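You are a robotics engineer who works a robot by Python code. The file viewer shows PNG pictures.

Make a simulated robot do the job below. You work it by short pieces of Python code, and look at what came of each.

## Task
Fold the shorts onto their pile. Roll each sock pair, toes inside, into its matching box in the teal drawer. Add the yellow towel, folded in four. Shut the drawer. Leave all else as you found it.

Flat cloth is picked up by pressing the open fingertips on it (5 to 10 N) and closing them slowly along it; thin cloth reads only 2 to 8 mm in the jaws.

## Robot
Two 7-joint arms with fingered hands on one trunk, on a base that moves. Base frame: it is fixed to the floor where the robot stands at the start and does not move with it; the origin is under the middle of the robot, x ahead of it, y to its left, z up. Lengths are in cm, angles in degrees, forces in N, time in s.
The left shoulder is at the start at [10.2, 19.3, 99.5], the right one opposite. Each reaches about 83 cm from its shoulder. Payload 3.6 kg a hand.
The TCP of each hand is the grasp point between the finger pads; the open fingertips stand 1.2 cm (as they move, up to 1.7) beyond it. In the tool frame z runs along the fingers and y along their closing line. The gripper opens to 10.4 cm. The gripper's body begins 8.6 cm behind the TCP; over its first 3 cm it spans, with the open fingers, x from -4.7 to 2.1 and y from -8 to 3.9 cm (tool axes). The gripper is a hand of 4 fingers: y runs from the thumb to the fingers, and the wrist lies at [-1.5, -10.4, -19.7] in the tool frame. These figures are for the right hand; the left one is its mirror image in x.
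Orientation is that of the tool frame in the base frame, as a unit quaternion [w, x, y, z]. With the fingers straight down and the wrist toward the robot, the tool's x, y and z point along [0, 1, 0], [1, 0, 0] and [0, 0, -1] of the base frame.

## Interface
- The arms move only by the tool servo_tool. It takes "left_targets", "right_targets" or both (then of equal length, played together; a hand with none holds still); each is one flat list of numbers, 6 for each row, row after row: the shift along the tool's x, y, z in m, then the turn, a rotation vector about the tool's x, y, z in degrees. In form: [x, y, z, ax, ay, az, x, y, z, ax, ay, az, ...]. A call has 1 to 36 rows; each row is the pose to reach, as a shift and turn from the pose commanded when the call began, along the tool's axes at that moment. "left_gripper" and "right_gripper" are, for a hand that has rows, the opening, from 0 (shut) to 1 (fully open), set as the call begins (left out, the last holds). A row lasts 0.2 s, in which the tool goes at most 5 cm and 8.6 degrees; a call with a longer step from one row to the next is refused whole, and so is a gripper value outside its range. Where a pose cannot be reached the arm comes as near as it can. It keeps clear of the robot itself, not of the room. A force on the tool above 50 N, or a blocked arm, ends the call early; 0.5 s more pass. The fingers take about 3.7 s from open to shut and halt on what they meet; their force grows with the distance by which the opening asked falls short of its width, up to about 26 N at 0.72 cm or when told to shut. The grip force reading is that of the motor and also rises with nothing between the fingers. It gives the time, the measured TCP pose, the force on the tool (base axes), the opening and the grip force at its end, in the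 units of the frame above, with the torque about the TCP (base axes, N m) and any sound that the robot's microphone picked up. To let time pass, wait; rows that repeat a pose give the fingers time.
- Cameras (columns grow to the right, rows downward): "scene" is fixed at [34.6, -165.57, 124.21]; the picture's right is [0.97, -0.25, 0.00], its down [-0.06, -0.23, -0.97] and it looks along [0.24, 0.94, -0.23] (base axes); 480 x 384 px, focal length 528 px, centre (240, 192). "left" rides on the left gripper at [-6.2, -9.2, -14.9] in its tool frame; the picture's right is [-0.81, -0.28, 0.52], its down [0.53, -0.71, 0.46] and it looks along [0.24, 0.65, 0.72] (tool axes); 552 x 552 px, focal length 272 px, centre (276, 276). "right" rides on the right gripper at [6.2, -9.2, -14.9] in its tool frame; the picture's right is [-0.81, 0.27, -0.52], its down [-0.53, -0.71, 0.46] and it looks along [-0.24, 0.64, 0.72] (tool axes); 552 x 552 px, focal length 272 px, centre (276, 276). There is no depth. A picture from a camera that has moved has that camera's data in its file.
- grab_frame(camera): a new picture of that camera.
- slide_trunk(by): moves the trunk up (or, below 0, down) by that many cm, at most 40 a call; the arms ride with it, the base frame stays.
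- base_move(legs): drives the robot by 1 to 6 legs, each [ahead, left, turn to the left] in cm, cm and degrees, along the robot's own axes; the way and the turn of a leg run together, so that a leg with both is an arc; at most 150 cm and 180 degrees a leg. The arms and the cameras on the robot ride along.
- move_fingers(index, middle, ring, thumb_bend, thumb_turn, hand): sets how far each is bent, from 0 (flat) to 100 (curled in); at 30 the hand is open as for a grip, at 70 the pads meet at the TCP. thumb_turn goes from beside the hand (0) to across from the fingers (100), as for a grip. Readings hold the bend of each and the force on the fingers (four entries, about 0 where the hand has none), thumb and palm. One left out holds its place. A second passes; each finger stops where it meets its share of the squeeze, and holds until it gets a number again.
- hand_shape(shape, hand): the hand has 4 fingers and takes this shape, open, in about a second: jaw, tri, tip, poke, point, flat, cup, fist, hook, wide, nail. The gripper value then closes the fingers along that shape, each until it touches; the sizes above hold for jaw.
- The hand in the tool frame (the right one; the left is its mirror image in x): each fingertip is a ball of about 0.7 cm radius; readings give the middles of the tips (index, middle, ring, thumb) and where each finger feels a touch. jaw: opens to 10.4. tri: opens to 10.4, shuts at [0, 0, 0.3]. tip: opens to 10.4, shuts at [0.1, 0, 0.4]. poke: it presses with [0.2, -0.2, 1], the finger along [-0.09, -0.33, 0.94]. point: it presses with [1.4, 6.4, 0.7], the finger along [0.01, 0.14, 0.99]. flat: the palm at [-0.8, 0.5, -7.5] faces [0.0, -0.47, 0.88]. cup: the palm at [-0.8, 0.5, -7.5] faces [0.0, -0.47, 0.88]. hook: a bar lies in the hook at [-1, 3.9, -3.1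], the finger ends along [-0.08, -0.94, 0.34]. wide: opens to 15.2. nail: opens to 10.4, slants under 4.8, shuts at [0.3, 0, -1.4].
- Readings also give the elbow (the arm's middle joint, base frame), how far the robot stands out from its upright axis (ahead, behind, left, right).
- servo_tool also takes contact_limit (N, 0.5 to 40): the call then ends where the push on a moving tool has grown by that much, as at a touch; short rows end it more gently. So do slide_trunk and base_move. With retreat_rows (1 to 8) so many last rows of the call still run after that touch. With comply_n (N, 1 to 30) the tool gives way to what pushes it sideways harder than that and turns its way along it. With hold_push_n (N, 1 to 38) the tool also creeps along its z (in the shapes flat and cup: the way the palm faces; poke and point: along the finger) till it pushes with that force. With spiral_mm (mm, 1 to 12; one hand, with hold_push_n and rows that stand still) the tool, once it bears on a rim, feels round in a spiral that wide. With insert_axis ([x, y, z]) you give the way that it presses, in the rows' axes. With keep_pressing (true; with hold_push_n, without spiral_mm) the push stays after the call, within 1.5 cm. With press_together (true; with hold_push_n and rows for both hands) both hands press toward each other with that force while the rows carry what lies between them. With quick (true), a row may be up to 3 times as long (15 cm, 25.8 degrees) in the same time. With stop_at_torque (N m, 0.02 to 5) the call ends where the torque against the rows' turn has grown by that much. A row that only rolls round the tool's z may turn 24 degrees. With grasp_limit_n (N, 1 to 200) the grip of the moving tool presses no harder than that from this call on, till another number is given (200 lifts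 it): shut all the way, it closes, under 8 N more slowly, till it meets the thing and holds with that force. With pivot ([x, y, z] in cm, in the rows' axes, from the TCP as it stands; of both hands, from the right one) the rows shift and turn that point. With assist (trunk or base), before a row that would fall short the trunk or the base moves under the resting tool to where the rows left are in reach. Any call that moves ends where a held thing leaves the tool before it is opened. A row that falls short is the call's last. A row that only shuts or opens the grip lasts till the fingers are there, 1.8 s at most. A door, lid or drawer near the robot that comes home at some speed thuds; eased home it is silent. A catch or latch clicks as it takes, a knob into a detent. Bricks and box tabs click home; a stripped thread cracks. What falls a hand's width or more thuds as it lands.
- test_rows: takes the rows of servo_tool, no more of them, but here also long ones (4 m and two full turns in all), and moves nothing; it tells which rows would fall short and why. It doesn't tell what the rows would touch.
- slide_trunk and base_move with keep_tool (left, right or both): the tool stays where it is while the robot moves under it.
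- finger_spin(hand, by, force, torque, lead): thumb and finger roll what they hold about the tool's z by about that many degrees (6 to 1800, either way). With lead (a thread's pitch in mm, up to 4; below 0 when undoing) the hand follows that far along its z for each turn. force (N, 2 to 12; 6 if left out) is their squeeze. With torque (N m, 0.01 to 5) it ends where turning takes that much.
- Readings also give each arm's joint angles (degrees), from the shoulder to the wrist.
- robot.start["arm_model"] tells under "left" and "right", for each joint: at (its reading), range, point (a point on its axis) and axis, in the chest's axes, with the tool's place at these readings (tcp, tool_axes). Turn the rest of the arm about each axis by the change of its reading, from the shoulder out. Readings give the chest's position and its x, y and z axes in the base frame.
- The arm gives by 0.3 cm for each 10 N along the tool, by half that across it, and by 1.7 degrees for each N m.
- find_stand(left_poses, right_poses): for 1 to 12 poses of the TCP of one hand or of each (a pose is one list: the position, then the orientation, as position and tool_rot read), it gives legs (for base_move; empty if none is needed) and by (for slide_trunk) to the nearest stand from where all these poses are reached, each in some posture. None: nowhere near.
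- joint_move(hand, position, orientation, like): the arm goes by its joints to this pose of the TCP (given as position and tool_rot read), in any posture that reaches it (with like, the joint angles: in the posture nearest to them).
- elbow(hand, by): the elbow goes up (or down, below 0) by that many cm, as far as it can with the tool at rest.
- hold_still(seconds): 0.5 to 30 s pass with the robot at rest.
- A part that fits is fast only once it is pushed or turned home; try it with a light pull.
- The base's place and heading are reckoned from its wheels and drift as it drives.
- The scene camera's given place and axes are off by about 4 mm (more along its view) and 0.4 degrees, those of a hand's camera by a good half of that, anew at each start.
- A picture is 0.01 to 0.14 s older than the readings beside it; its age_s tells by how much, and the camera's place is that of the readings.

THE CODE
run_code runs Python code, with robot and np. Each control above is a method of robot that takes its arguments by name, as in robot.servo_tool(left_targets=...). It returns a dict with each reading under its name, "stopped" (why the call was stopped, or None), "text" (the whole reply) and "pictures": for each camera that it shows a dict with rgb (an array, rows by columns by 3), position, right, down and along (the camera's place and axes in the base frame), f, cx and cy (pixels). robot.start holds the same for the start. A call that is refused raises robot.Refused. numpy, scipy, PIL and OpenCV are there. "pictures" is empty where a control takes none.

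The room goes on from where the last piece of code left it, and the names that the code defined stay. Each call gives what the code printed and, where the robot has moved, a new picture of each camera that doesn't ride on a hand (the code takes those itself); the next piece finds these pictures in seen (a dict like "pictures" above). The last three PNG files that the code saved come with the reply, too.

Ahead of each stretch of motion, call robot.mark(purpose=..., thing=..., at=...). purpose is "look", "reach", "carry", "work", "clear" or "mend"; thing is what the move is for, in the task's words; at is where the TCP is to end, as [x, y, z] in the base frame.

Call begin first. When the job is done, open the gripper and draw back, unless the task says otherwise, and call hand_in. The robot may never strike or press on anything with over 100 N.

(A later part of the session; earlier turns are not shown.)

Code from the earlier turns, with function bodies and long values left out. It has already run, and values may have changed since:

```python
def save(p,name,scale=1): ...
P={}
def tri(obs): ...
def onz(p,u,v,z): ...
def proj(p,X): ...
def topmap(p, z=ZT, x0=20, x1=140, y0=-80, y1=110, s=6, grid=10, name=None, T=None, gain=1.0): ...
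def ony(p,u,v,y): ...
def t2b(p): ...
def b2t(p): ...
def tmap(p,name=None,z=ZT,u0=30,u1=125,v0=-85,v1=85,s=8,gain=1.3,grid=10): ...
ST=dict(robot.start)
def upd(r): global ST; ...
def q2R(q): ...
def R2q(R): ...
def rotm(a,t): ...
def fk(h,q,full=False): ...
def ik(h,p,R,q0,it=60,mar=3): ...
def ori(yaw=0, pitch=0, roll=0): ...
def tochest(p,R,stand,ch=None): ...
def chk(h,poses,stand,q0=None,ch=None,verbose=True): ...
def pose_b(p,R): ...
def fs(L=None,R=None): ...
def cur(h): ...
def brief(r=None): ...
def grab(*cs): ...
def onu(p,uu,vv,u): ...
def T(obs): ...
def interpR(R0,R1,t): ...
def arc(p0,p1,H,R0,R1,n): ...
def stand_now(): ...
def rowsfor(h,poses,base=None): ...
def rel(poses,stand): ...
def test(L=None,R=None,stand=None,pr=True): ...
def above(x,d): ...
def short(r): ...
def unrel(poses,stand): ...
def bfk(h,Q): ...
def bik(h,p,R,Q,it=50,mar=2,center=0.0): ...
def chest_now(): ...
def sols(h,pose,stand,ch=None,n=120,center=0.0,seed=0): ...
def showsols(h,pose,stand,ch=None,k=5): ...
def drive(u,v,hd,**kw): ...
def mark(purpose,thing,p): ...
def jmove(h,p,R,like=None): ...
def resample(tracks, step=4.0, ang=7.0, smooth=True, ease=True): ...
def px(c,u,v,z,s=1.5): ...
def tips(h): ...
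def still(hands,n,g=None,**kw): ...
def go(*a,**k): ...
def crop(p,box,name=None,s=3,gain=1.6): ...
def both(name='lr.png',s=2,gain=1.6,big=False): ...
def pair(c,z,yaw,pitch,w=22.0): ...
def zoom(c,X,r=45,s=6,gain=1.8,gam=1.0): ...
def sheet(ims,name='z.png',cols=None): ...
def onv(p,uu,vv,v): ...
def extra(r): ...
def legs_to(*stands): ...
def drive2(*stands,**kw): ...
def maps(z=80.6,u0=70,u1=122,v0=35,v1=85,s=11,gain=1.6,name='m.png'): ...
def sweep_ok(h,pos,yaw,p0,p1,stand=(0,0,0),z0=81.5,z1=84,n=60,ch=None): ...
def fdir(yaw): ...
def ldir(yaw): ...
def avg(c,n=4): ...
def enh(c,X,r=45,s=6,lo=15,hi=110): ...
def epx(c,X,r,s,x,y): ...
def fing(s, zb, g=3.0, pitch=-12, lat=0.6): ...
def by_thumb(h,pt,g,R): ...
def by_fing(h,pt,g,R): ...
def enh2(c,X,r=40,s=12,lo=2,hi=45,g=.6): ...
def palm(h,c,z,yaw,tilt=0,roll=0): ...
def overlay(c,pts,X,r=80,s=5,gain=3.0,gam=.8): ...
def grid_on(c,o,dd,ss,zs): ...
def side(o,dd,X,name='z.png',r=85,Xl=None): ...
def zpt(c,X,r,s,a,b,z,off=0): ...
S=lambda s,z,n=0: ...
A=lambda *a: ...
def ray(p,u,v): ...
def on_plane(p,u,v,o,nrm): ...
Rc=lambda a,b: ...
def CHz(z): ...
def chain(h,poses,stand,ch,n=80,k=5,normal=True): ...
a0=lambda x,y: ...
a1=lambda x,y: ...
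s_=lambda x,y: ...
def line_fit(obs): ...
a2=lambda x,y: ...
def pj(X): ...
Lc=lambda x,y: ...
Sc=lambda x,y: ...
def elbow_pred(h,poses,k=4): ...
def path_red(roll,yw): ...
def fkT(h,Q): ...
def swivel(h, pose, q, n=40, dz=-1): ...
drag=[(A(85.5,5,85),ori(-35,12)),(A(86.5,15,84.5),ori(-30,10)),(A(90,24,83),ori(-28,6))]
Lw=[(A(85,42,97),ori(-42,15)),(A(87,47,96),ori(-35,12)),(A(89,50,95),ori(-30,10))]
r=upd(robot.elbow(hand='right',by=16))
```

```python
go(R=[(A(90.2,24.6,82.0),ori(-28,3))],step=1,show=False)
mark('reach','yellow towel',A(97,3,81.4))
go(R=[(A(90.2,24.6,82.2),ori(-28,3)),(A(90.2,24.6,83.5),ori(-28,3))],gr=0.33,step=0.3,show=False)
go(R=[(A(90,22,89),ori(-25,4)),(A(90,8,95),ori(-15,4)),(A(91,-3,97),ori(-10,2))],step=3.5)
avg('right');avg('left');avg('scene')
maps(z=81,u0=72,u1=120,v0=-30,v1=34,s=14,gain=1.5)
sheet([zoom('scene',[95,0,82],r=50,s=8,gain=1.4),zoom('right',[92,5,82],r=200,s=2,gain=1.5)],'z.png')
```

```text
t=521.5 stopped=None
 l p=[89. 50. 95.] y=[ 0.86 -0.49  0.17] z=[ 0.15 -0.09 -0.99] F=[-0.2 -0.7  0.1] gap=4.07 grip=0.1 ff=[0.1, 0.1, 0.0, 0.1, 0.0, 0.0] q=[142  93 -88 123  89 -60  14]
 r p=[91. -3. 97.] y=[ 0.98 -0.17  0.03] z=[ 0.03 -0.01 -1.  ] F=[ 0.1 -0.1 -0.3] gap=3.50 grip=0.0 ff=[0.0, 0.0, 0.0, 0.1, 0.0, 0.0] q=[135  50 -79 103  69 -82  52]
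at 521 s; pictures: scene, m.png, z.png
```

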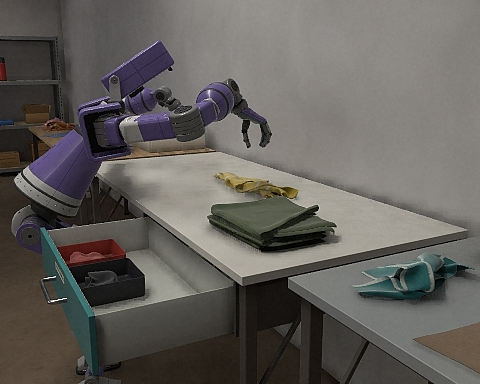

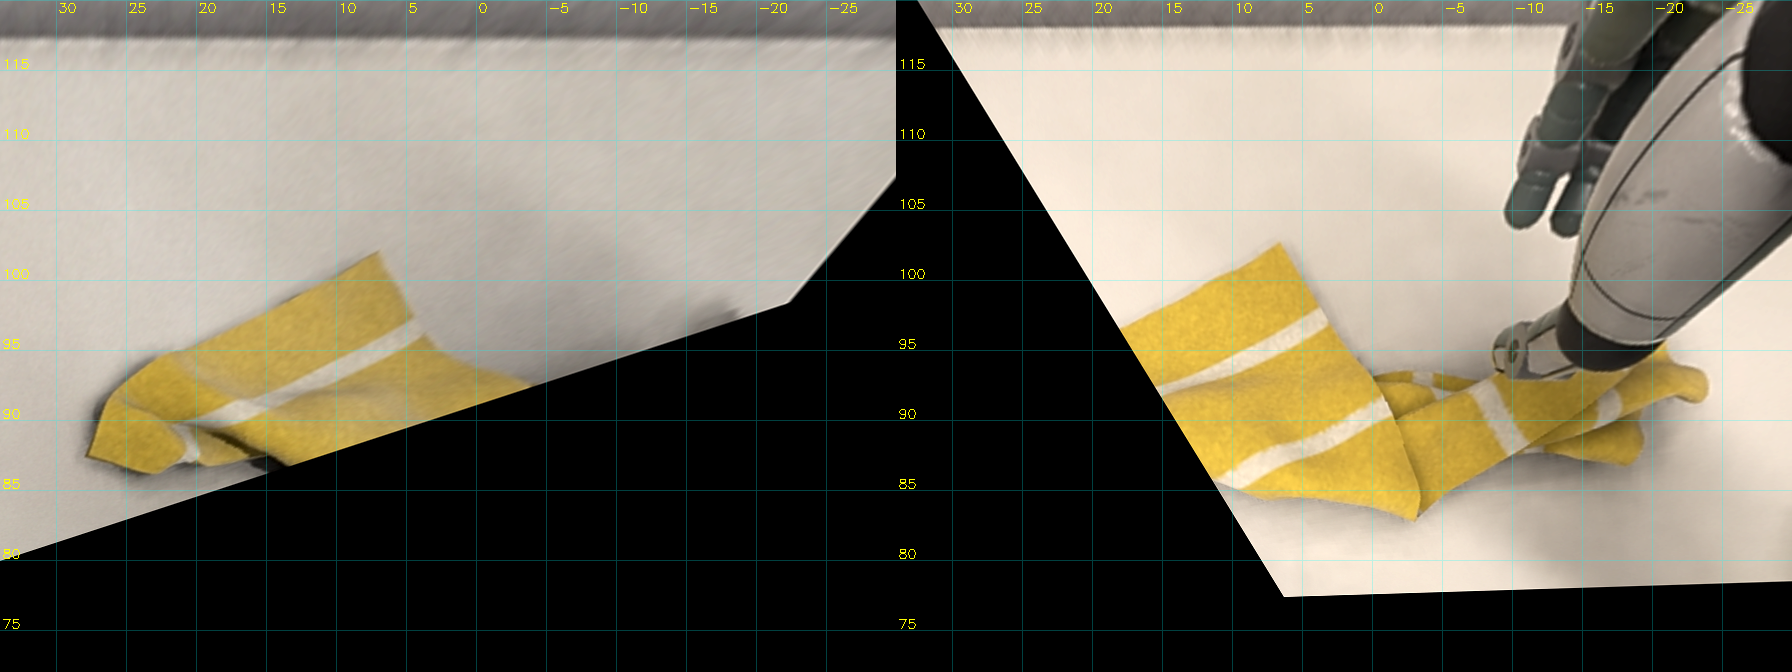

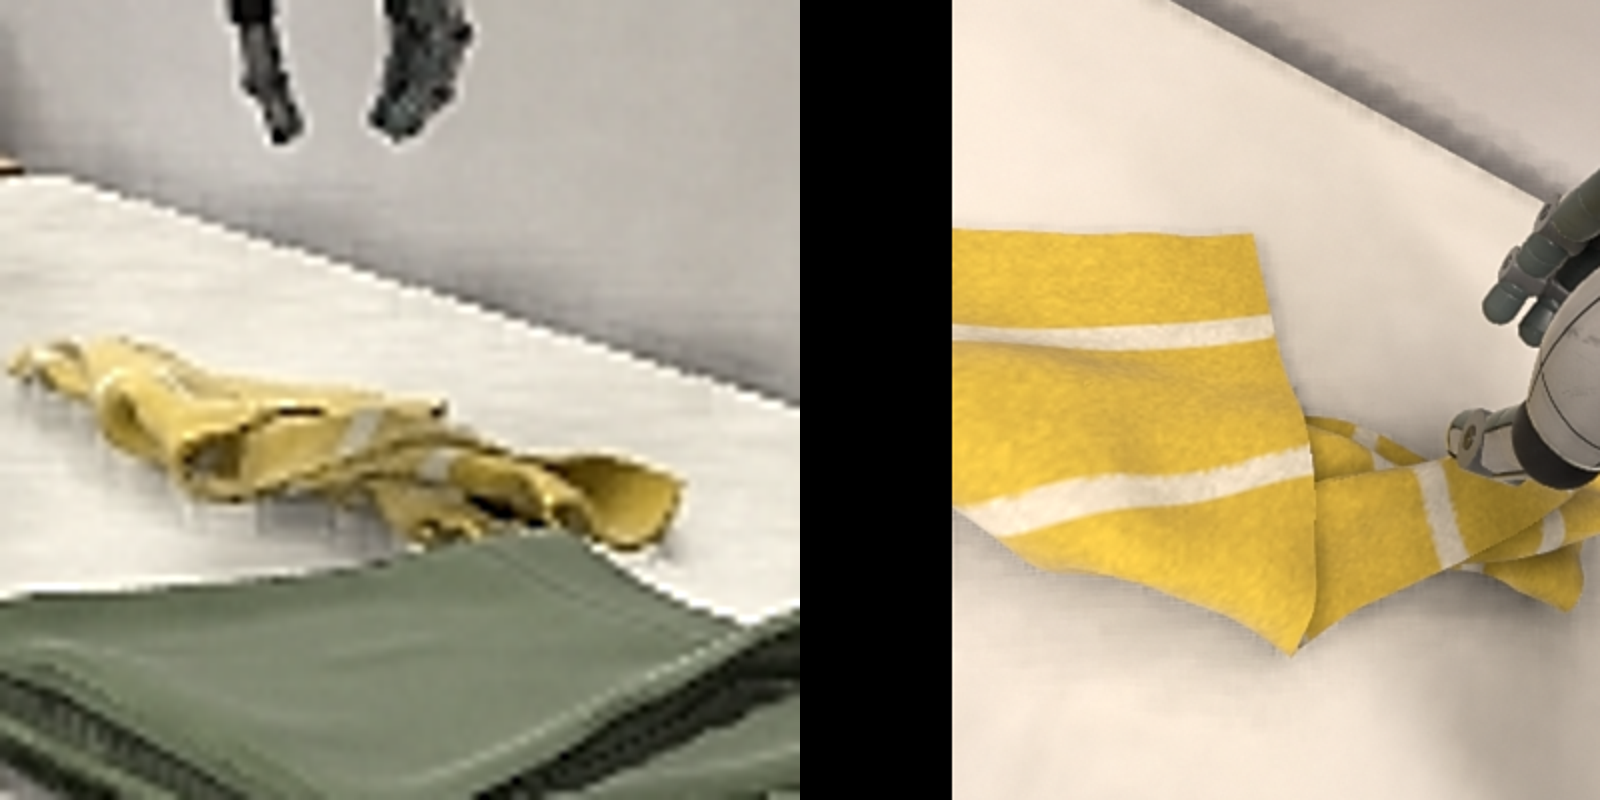

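```python
avg('left',8)
tmap(P['left'],name='m.png',z=80.8,u0=82,u1=106,v0=2,v1=32,s=32,gain=1.6,grid=2)
st=stand_now();ch=chest_now()
for yw in (30,45,60):
    print(yw,short(test([(A(89,35,93),ori(yw-30,5)),(A(88.8,24.5,86),ori(yw,0)),(A(88.8,24.5,81),ori(yw,0))],None,pr=False))[:200])
elbow_pred('left',[(A(89,35,93),ori(20,5)),(A(88.8,24.5,86),ori(50,0)),(A(88.8,24.5,81),ori(50,0))])
```

```text
30 every row is in reach
45 every row is in reach
60 every row is in reach
[89. 35. 93.] elb [ 74.  61. 110.] wr [ 77.  32. 112.] [ 141   48  -91  127   64 -104  103] [0.]
[88.8 24.5 86. ] elb [ 79.  46. 109.] wr [ 81.  17. 106.] [ 137   20  -99  102   75 -111  139] [0.]
[88.8 24.5 81. ] elb [ 79.  46. 106.] wr [ 81.  17. 101.] [ 132   19 -103  102   71 -108  141] [0.]
at 521 s; pictures: scene, m.png
```

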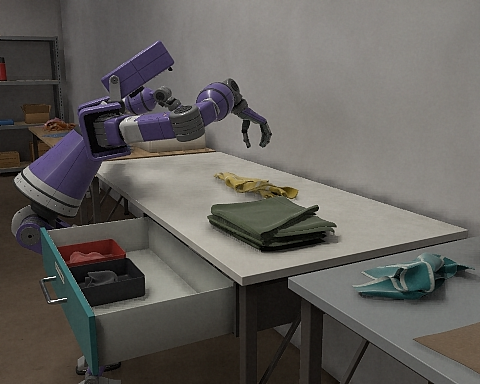

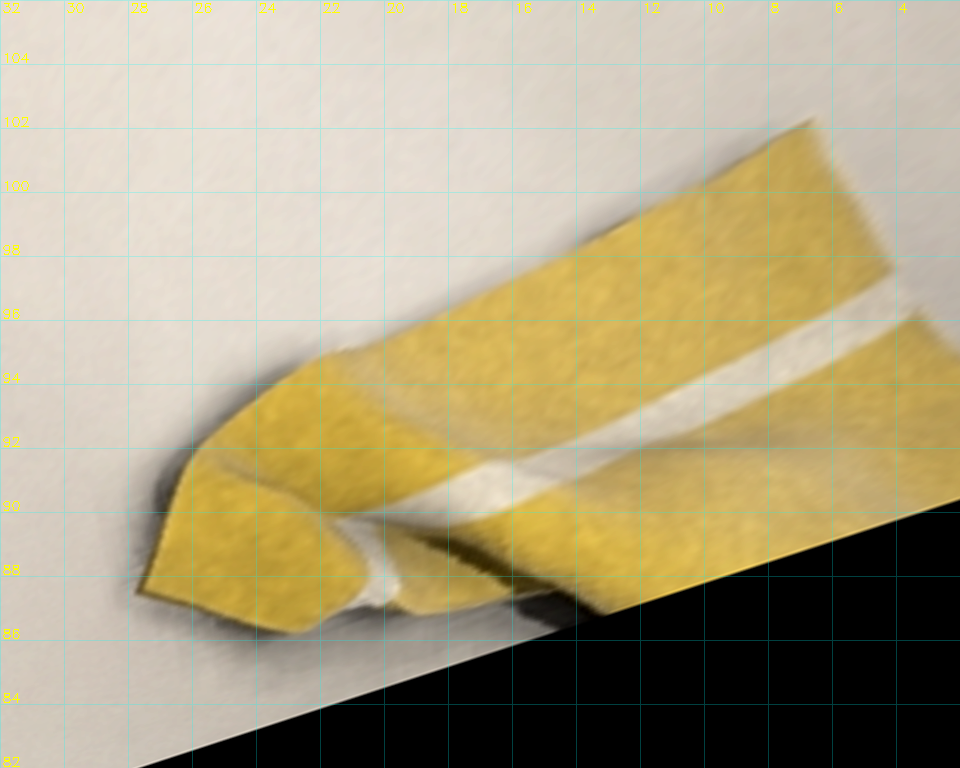

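```python
mark('reach','yellow towel',A(89.5,23.6,81.4))
go(L=[(A(89,37,93),ori(12,5)),(A(89.3,25.5,87.5),ori(50,0))],R=[(A(92,-3,96),ori(-2,2)),(A(94,-3,95),ori(8,2))],gl=0.33,step=3.5,ang=8)
avg('left');avg('right')
maps(z=81,u0=80,u1=108,v0=0,v1=32,s=28,gain=1.5);print(tips('left'))
```

```text
t=524.3 stopped=None
 l p=[89.3 25.5 87.5] y=[0.65 0.76 0.01] z=[ 0.  0. -1.] F=[-0.  -0.6  0.1] gap=3.53 grip=0.0 ff=[0.0, 0.1, 0.0, 0.1, 0.0, 0.0] q=[ 144   20 -106  103   81 -106  138]
 r p=[94. -3. 95.] y=[0.99 0.14 0.03] z=[ 0.03  0.   -1.  ] F=[-0.1  0.2 -0.5] gap=3.50 grip=0.1 ff=[0.0, 0.0, 0.1, 0.0, 0.0, 0.1] q=[130  49 -77  94  77 -71  27]
[[91.3 26.9 87.1]
 [90.  28.1 87.1]
 [88.7 29.3 87.4]
 [87.7 23.7 87.2]]
at 524 s; pictures: scene, m.png
```

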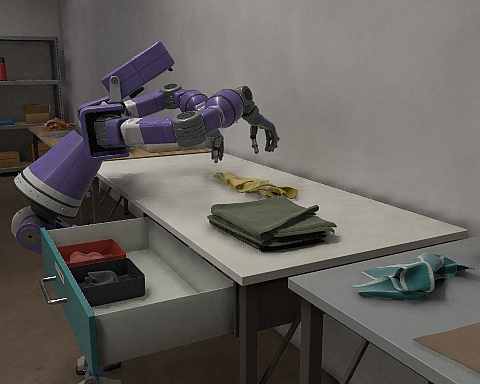

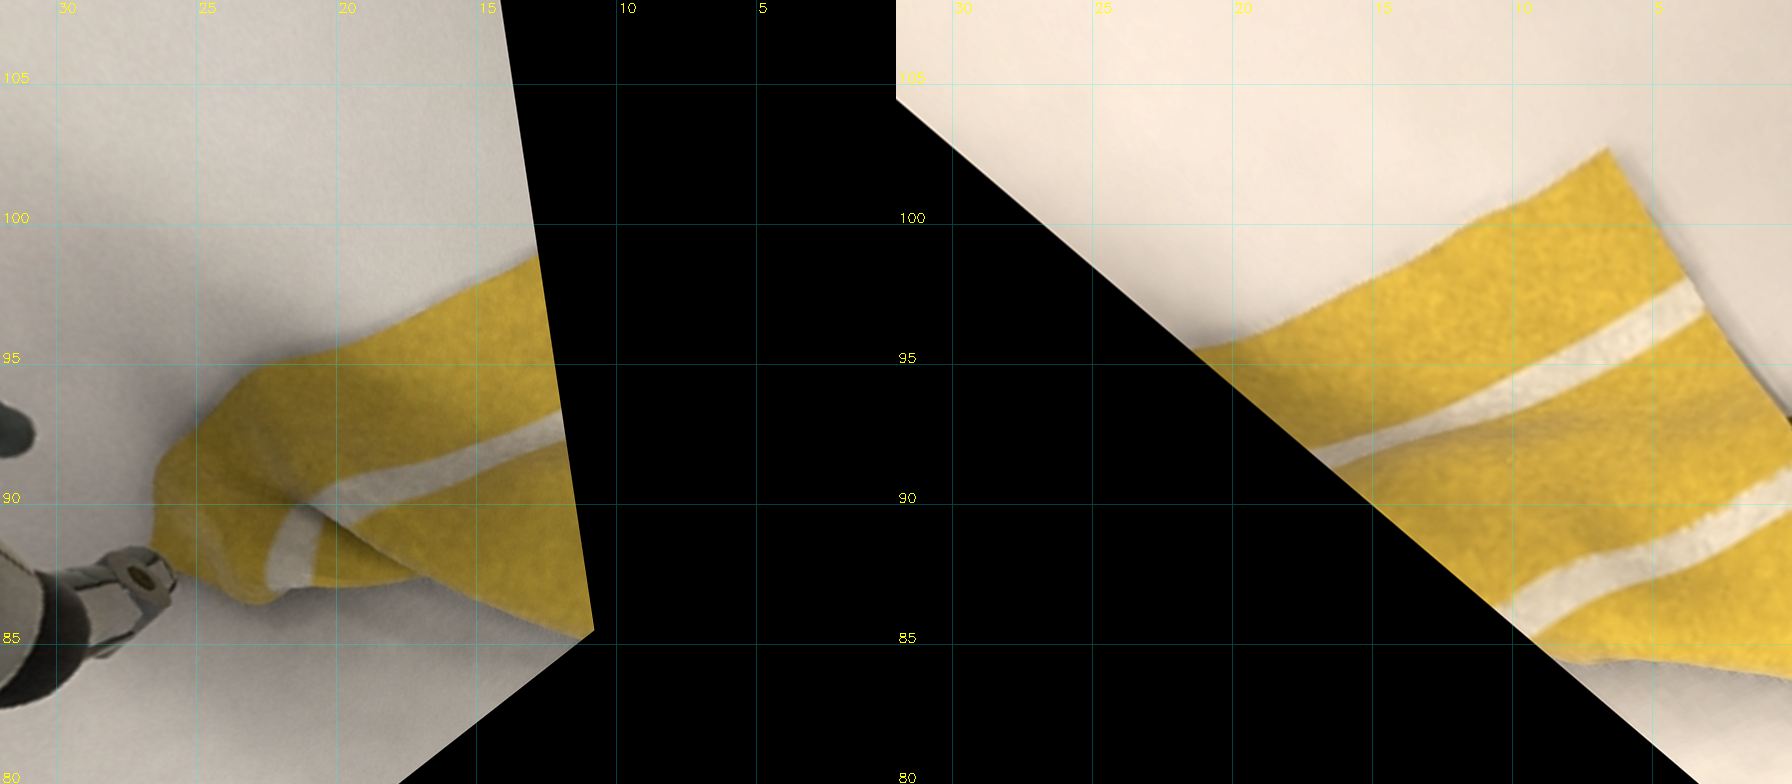

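```python
go(L=[(A(89.5,23.8,84.5),ori(52,0)),(A(89.6,23.5,82.1),ori(52,0))],step=2,show=False)
r=still(['left'],5,hold_push_n=6);print(tips('left'))
avg('left');PLa=P['left']
r=still(['left'],8,g=0,hold_push_n=6,grasp_limit_n=16);brief(r)
avg('left')
sheet([zoom(PLa,[89.5,23.5,81],r=80,s=5,gain=1.8),zoom('left',[89.5,23.5,81],r=80,s=5,gain=1.8)],'z.png')
```

```text
>> left_mean force: [-0.01, -0.71, 2.52]
   >> right_mean force: [0.16, 0.05, -0.53]
[[91.5 24.9 81.1]
 [90.2 26.  81.1]
 [88.9 27.1 81.3]
 [88.1 21.5 81.2]]
   >> left_mean force: [0.14, -1.17, 6.09]
   >> right_mean force: [0.16, 0.07, -0.55]
t=530.3 stopped=None
 l p=[89.6 23.4 81.5] y=[ 0.62  0.79 -0.  ] z=[ 0. -0. -1.] F=[-0.6 -0.6  6.5] gap=0.00 grip=16.1 ff=[0.0, 0.0, 0.0, 0.1, 0.0, 0.1] q=[ 140   15 -111   98   79 -100  144]
 r p=[94.  -2.9 95. ] y=[0.99 0.14 0.03] z=[ 0.03  0.   -1.  ] F=[ 0.2  0.1 -0.6] gap=3.50 grip=0.2 ff=[0.0, 0.0, 0.0, 0.0, 0.0, 0.0] q=[130  49 -77  94  77 -71  27]
at 530 s; pictures: scene, z.png
```

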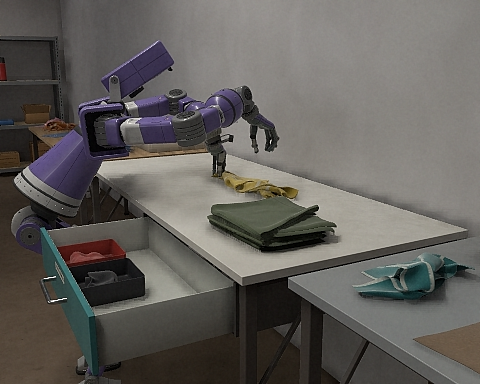

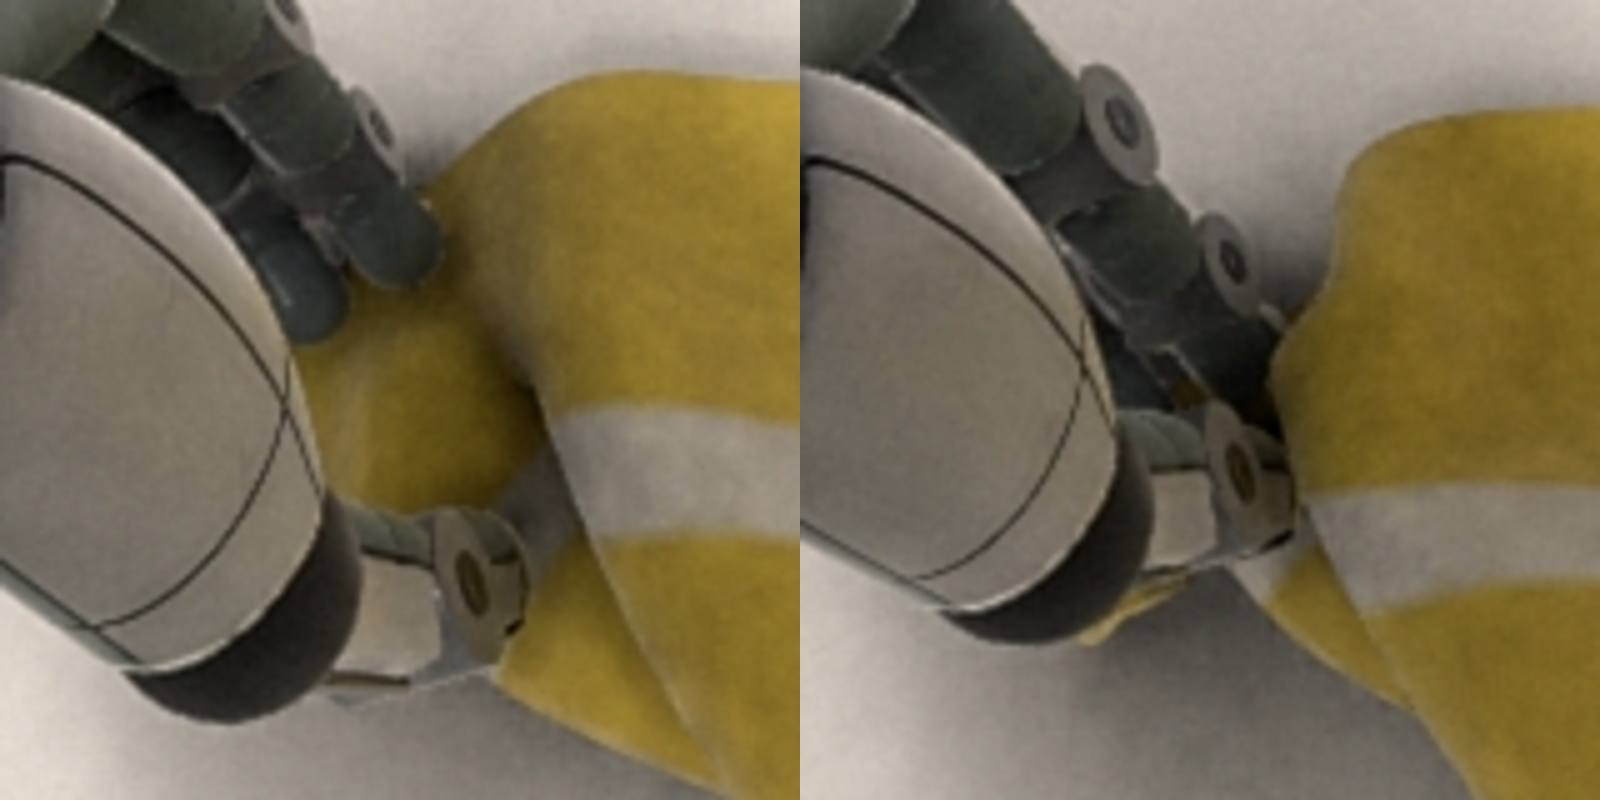

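```python
mark('reach','yellow towel',A(96,10,81.4))
go(L=[(A(88.5,26.5,83.5),ori(32,0)),(A(86.5,33,83.5),ori(8,0))],R=[(A(95,2,92),ori(16,1)),(A(95,7,88.5),ori(24,0))],step=2.2,ang=6)
avg('left');avg('right')
maps(z=80.6,u0=78,u1=108,v0=0,v1=40,s=23,gain=1.6)
```

```text
t=532.7 stopped=None
 l p=[86.5 33.  83.2] y=[ 0.99  0.14 -0.  ] z=[-0. -0. -1.] F=[-0.2 -0.9 -0.1] gap=0.00 grip=16.4 ff=[0.0, 0.0, 0.0, 0.1, 0.0, 0.0] q=[ 150   47 -118  132   58  -81  109]
 r p=[95.1  7.  88.5] y=[0.91 0.41 0.  ] z=[ 0. -0. -1.] F=[ 0.2 -0.3 -0.2] gap=3.50 grip=0.1 ff=[0.0, 0.0, 0.0, 0.0, 0.0, 0.1] q=[124  39 -80  93  77 -64  20]
at 533 s; pictures: scene, m.png
```

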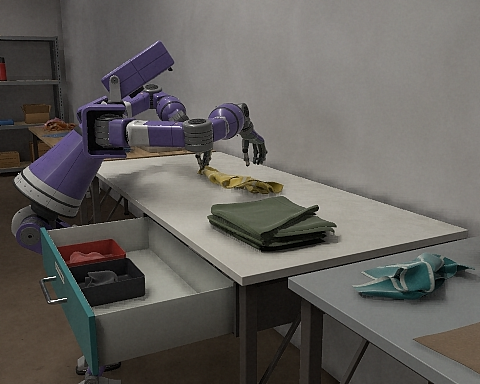

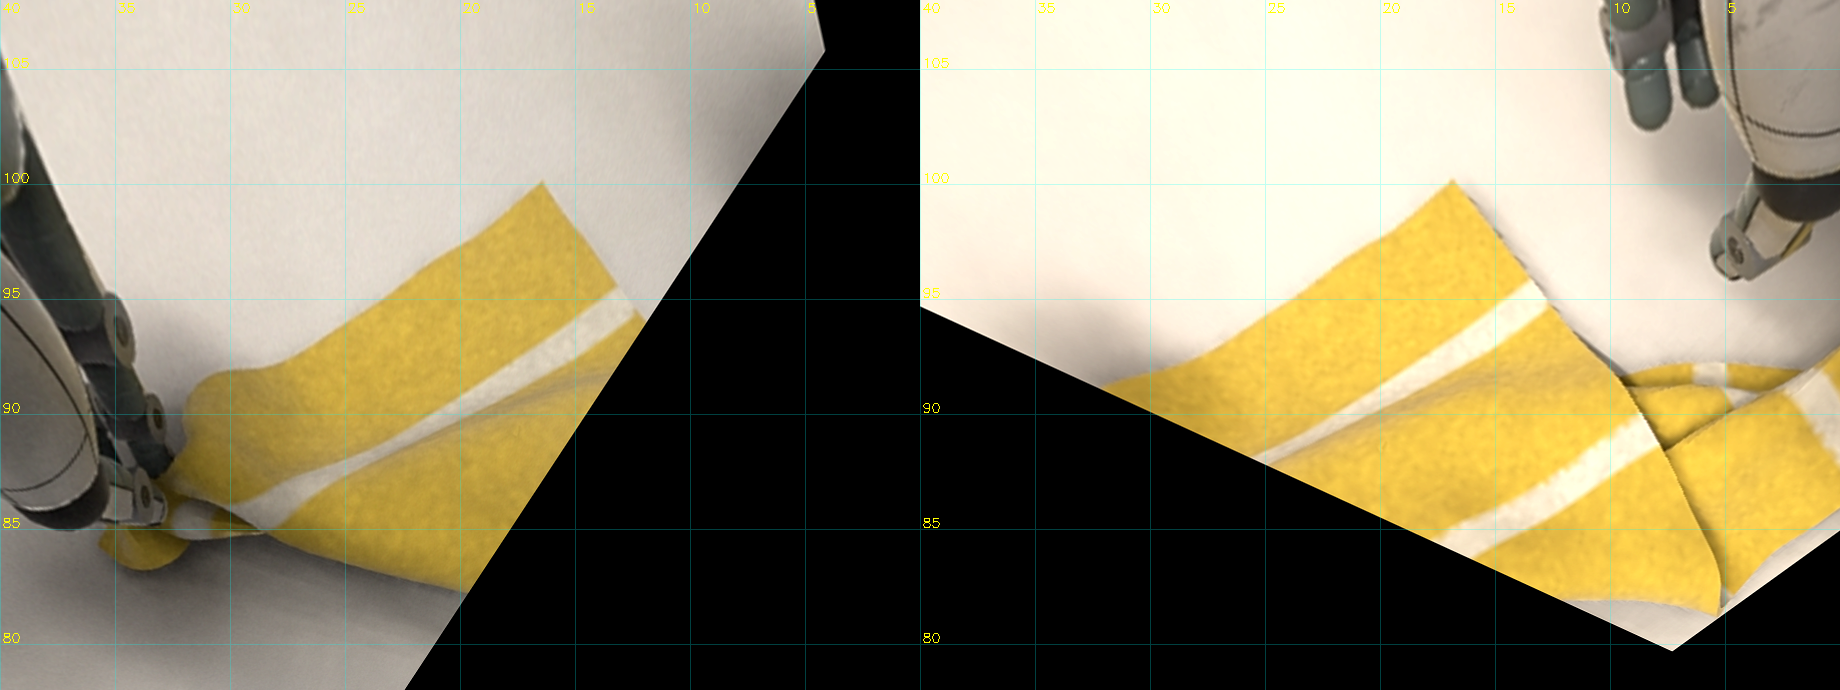

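```python
mark('reach','yellow towel',A(96.1,17.5,81.4))
go(R=[(A(95.8,14,86),ori(31,0)),(A(96.1,17.2,84),ori(35,0)),(A(96.1,17.5,82.1),ori(35,0))],step=2.2,show=False)
r=still(['right'],5,hold_push_n=6);print(tips('right'))
avg('right');PRa=P['right']
r=still(['right'],8,g=0,hold_push_n=6,grasp_limit_n=16);brief(r)
avg('right');avg('left')
sheet([zoom(PRa,[96,17.5,81],r=60,s=5,gain=1.6),zoom('right',[96,17.5,81],r=60,s=5,gain=1.6),zoom('left',[92,24,81],r=150,s=2,gain=1.6)],'z.png')
```

```text
>> left_mean force: [0.12, -0.85, 0.04]
   >> right_mean force: [-0.05, -0.21, 1.3]
[[97.7 19.4 81. ]
 [98.7 18.  81. ]
 [99.6 16.6 81.4]
 [94.  16.  81. ]]
   >> left_mean force: [0.27, -0.93, 0.0]
   >> right_mean force: [-1.05, -0.09, 5.84]
t=539.3 stopped=None
 l p=[86.4 33.  83.3] y=[ 0.99  0.14 -0.  ] z=[-0. -0. -1.] F=[ 0.2 -1.1 -0.1] gap=0.00 grip=16.0 ff=[0.1, 0.0, 0.2, 0.0, 0.0, 0.0] q=[ 150   47 -118  132   58  -81  109]
 r p=[96.1 17.6 81.4] y=[0.82 0.57 0.  ] z=[-0.    0.01 -1.  ] F=[-1.9 -0.3  6.2] gap=0.00 grip=16.2 ff=[0.0, 0.0, 0.1, 0.0, 0.0, 0.0] q=[118  25 -83  86  72 -57  17]
at 539 s; pictures: scene, z.png
```

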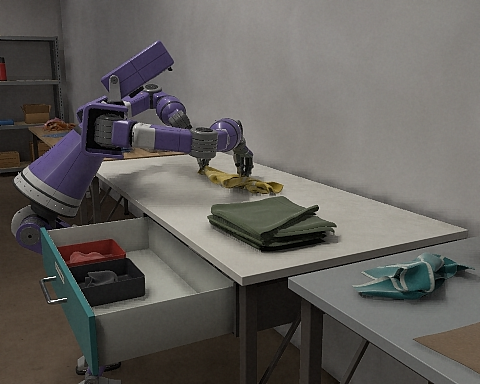

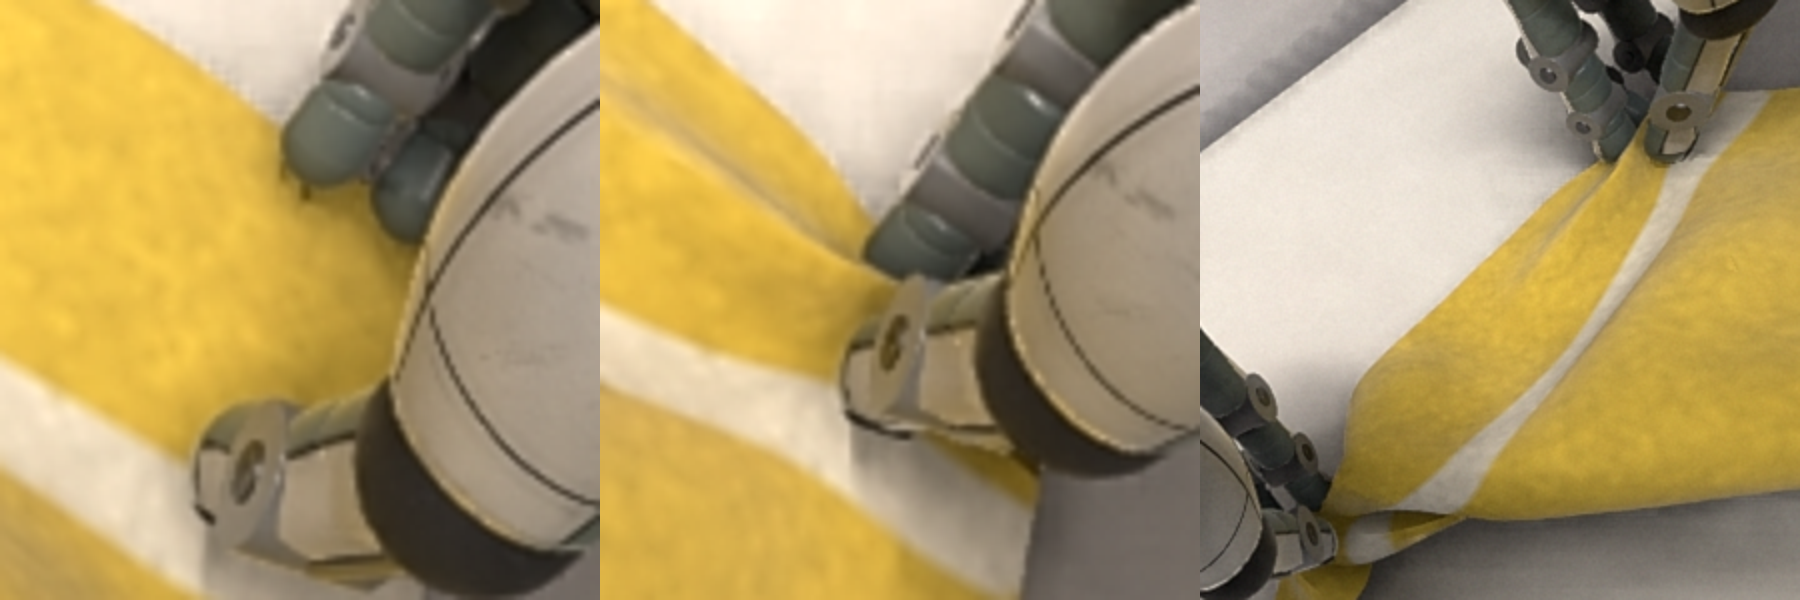

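```python
def pr2(ah,lat,z,pitch,w,th=None,st_=None,tl=-8,tr=3):
    s=st_ or stand_now();th=s[2] if th is None else th
    c=A(s[0],s[1],0)+fdir(s[2])*ah+ldir(s[2])*lat;c[2]=z;l=ldir(th)
    return (c+l*w/2,ori(th+tl,pitch)),(c-l*w/2,ori(th+tr,pitch))
W=[pr2(56,6,89,0,19,th=20),pr2(56,3,100,5,20,th=2),pr2(57,0,112,15,21),pr2(58,0,121,25,21.3)]
mark('work','yellow towel',pr2(68,0,82,5,21.3)[1][0])
go(L=[w[0] for w in W],R=[w[1] for w in W],step=3.0)
r=upd(robot.slide_trunk(by=14));extra(r);brief(r)
avg('left');avg('right');avg('scene')
both(big=True,gain=1.5)
crop(P['scene'],(170,10,330,210),name='s.png',s=5,gain=1.5)
```

```text
t=543.0 stopped=None
 l p=[ 94.4  26.1 121. ] y=[ 0.86 -0.3   0.42] z=[ 0.4  -0.14 -0.91] F=[-1.4 -5.4 -0.1] gap=0.00 grip=16.2 ff=[0.0, 0.0, 0.1, 0.1, 0.0, 0.0] q=[154  37 -67  97  68 -88  50]
 r p=[ 90.1   5.6 120.7] y=[ 0.9  -0.13  0.42] z=[ 0.42 -0.06 -0.91] F=[ 1.3  4.7 -0.8] gap=0.00 grip=15.8 ff=[0.0, 0.0, 0.1, 0.0, 0.1, 0.0] q=[155  36 -69  98  66 -92  55]
t=545.3 stopped=None
 l p=[ 94.4  26.1 134.9] y=[ 0.86 -0.3   0.42] z=[ 0.4  -0.14 -0.91] F=[-1.3 -5.4 -0.8] gap=0.00 grip=16.1 ff=[0.0, 0.1, 0.0, 0.0, 0.0, 0.1] q=[ 128   24  -40   92   49 -102   36]
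 r p=[ 90.2   5.6 134.7] y=[ 0.9  -0.13  0.42] z=[ 0.41 -0.06 -0.91] F=[ 1.1  4.6 -0.7] gap=0.00 grip=15.8 ff=[0.1, 0.1, 0.0, 0.0, 0.0, 0.0] q=[ 129   24  -42   93   45 -106   40]
at 546 s; pictures: scene, lr.png, s.png
```

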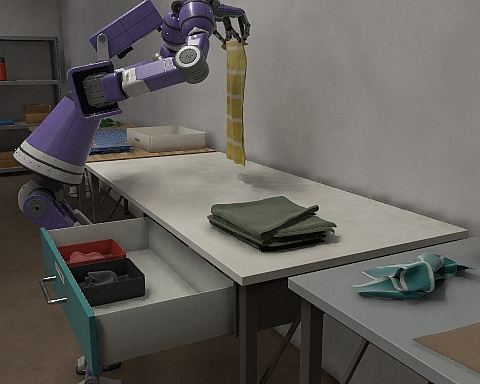

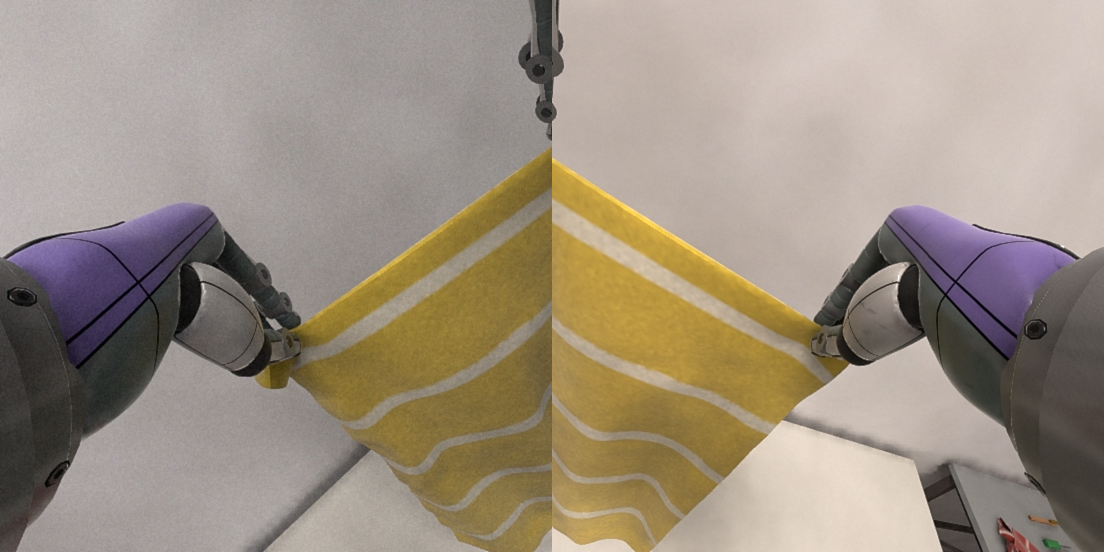

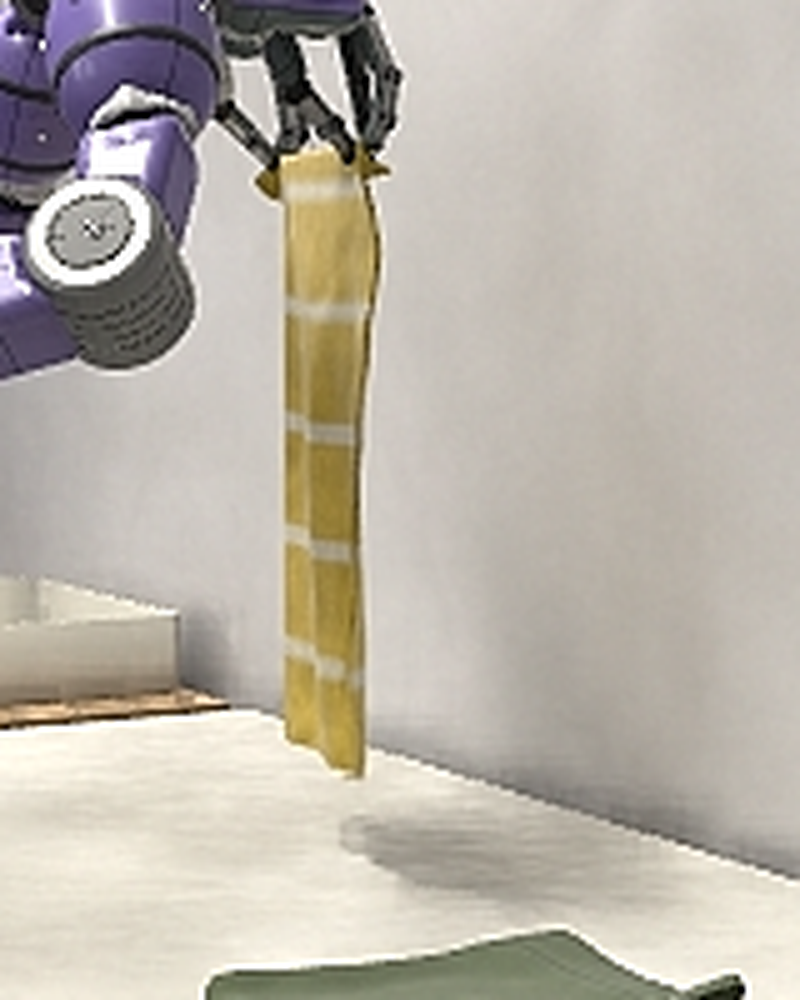

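```python
p=avg('scene',8)
for h in ('left','right'):
    uv,_=proj(p,t2b(cur(h)[0]));print(h,((uv-[170,10])*5).round())
for nm,(x,y),v in [('Rtop',(358,158),5.6),('Rs1',(360,190),2.5),('Rs2',(368,313),2.5),('Rs3',(358,436),2.5),('Rs4',(358,553),2.5),('Rs5',(358,678),2.5),('Rbot',(362,779),2.5),('Ltop',(280,160),26),('Ls1',(284,190),28),('Ls5',(286,648),28),('Lbot',(286,740),28)]:
    print(nm,on_plane(p,170+x/5,10+y/5,[0,v,0],A(0,1,0)).round(1))
avg('left');avg('right')
sheet([crop(P['left'],(230,280,552,552),s=3,gain=1.8),crop(P['right'],(0,280,322,552),s=3,gain=1.8)],'z.png')
```

```text
left [301. 141.]
right [378. 131.]
Rtop [ 88.6   5.6 132.7]
Rs1 [ 87.1   2.5 130.4]
Rs2 [ 87.8   2.5 121.8]
Rs3 [ 87.    2.5 113.1]
Rs4 [ 87.    2.5 104.6]
Rs5 [87.   2.5 95.4]
Rbot [87.3  2.5 87.7]
Ltop [ 92.5  26.  133.4]
Ls1 [ 93.8  28.  131.2]
Ls5 [93.7 28.  94.1]
Lbot [93.7 28.  86.3]
at 549 s; pictures: z.png
```

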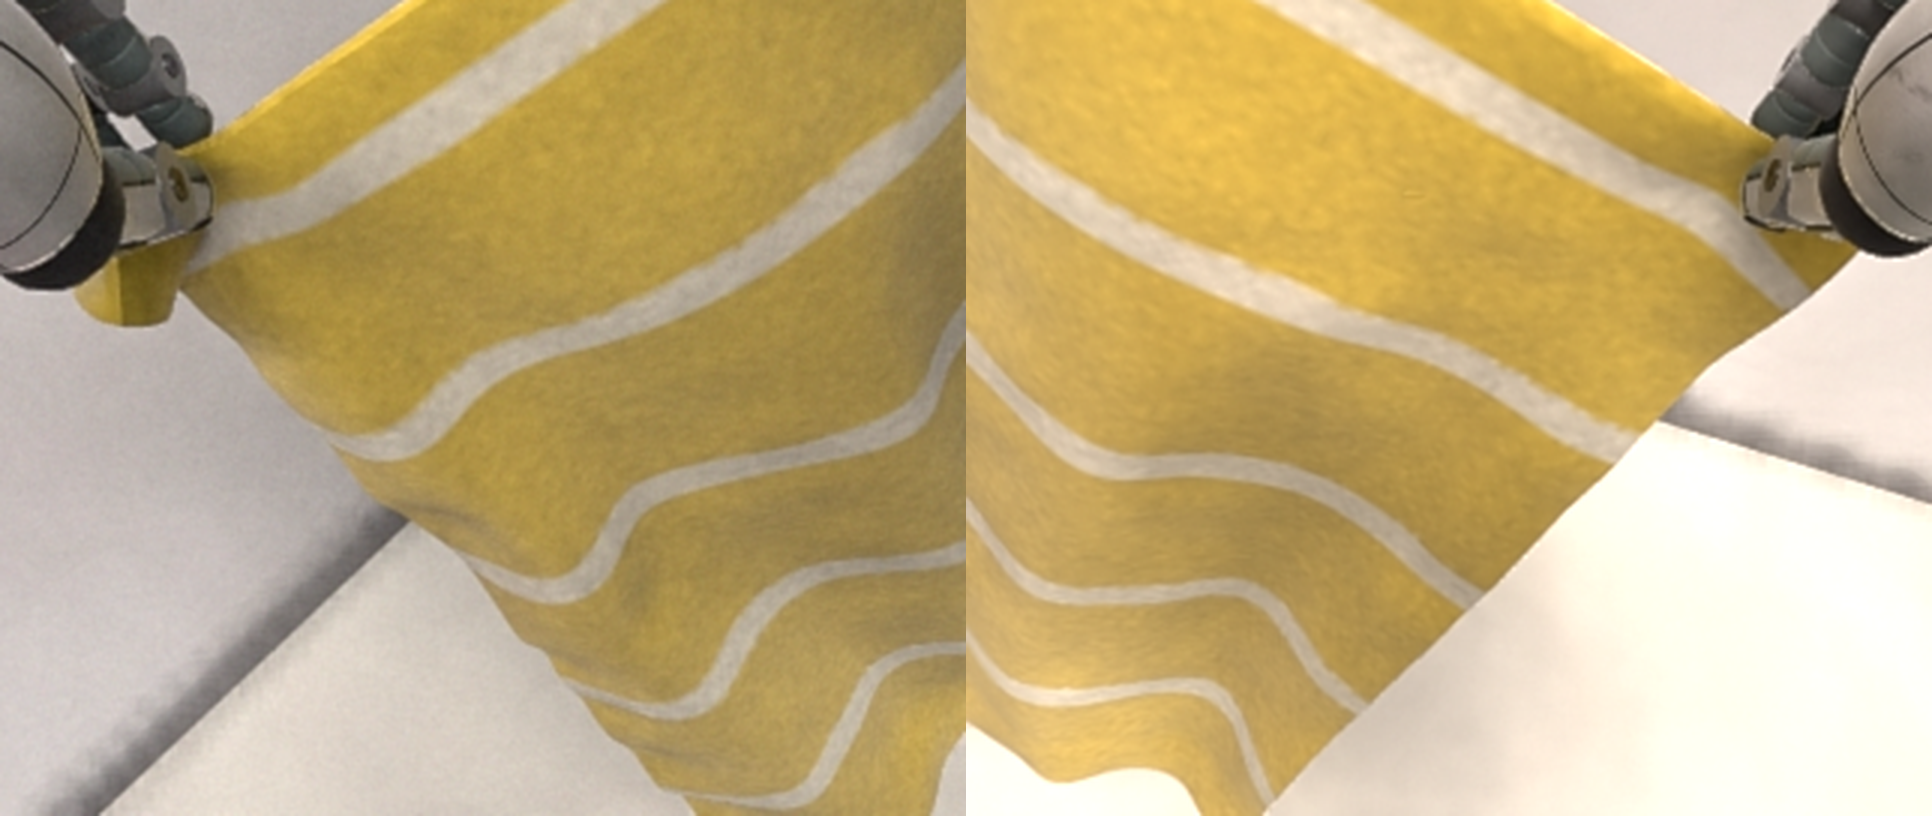

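```python
w=20.7
W1=[pr2(65,0,131,20,w),pr2(70,0,126.5,16,w)]
W2=[pr2(67.5,0,123.5,12,w),pr2(61,0,118,4,w),pr2(52,0,109,-10,w),pr2(42,0,100,-24,w)]
W3=[pr2(50,0,97,-14,w),pr2(60,0,89,-3,w),pr2(66,0,83,3,w)]
print(short(test([x[0] for x in W1+W2+W3],[x[1] for x in W1+W2+W3],pr=False)))
go(L=[x[0] for x in W1+W2[:2]],R=[x[1] for x in W1+W2[:2]],step=1.8)
avg('left');avg('right');avg('scene')
sheet([crop(P['left'],(230,280,552,552),s=2,gain=1.8),crop(P['right'],(0,280,322,552),s=2,gain=1.8),crop(P['scene'],(200,70,330,200),s=4,gain=1.5)],'z.png')
```

```text
every row is in reach
t=554.1 stopped=None
 l p=[ 97.1  25.5 118.1] y=[ 0.94 -0.32  0.08] z=[ 0.07 -0.02 -1.  ] F=[-1.1 -5.2 -0.4] gap=0.00 grip=16.2 ff=[0.0, 0.0, 0.0, 0.0, 0.1, 0.0] q=[ 114   24  -45   89   51 -103   36]
 r p=[ 93.1   5.  118.2] y=[ 0.99 -0.15  0.08] z=[ 0.08 -0.01 -1.  ] F=[ 0.8  4.5 -0.5] gap=0.00 grip=16.5 ff=[0.0, 0.0, 0.0, 0.0, 0.0, 0.0] q=[ 114   24  -45   89   48 -106   40]
at 554 s; pictures: scene, z.png
```

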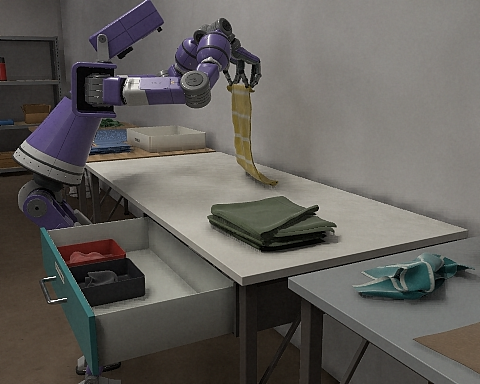

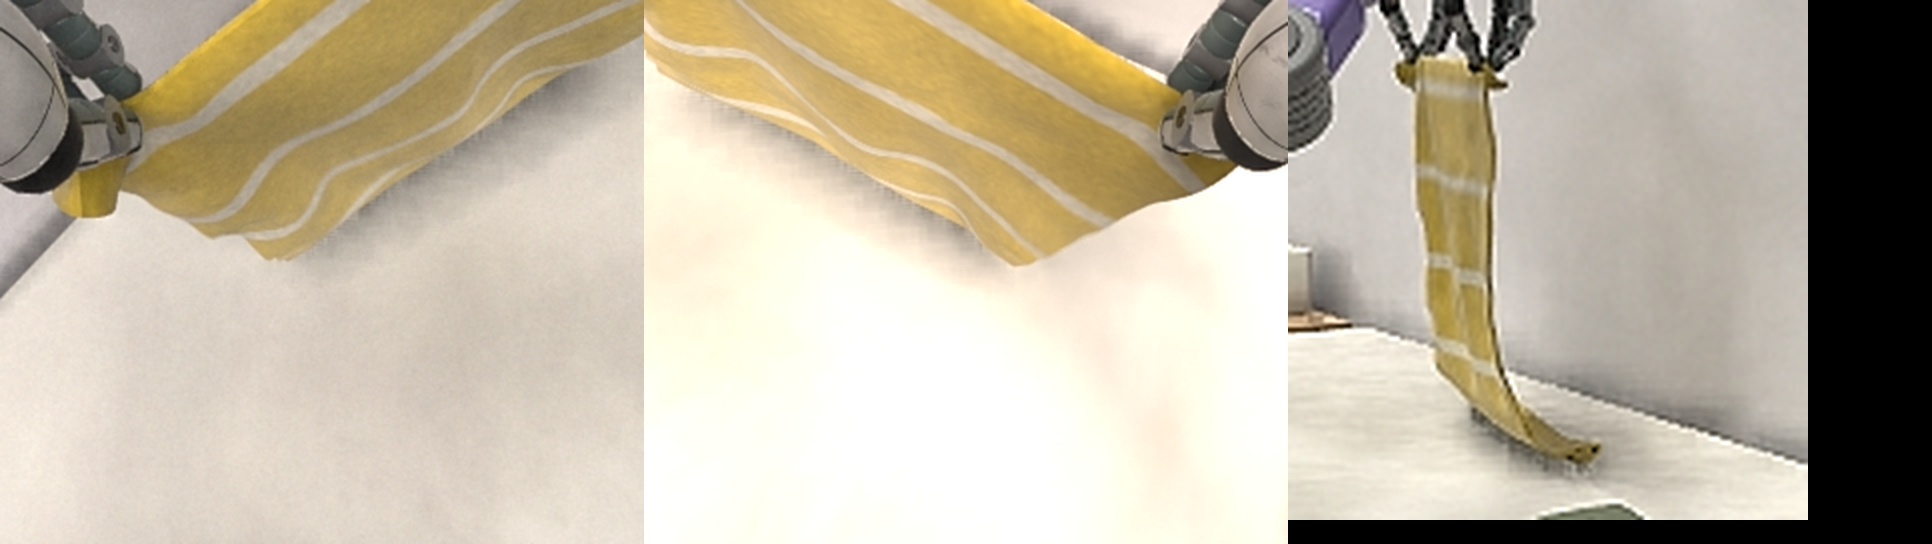

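```python
w=20.3
W2=[pr2(52,0,109,-10,w),pr2(43,0,100.5,-23,w)]
W3=[pr2(47,0,97.5,-16,w),pr2(54,0,92,-6,w)]
go(L=[x[0] for x in W2],R=[x[1] for x in W2],step=2.0,show=False)
go(L=[x[0] for x in W3],R=[x[1] for x in W3],step=1.8)
avg('left');avg('right');avg('scene')
maps(z=80.3,u0=70,u1=115,v0=-8,v1=42,s=17,gain=1.5)
crop(P['scene'],(170,100,310,210),name='s.png',s=8,gain=1.4)
```

```text
t=561.1 stopped=None
 l p=[90.2 26.5 91.9] y=[ 0.94 -0.33 -0.11] z=[-0.1   0.04 -0.99] F=[-0.4 -1.  -0.1] gap=0.00 grip=17.0 ff=[0.0, 0.0, 0.0, 0.0, 0.0, 0.0] q=[ 99  41 -76 109  52 -80  58]
 r p=[86.3  6.6 91.9] y=[ 0.98 -0.14 -0.11] z=[-0.11  0.01 -0.99] F=[ 0.3  0.4 -0.5] gap=0.00 grip=15.9 ff=[0.0, 0.0, 0.0, 0.1, 0.0, 0.0] q=[100  40 -76 109  50 -82  64]
at 561 s; pictures: scene, m.png, s.png
```

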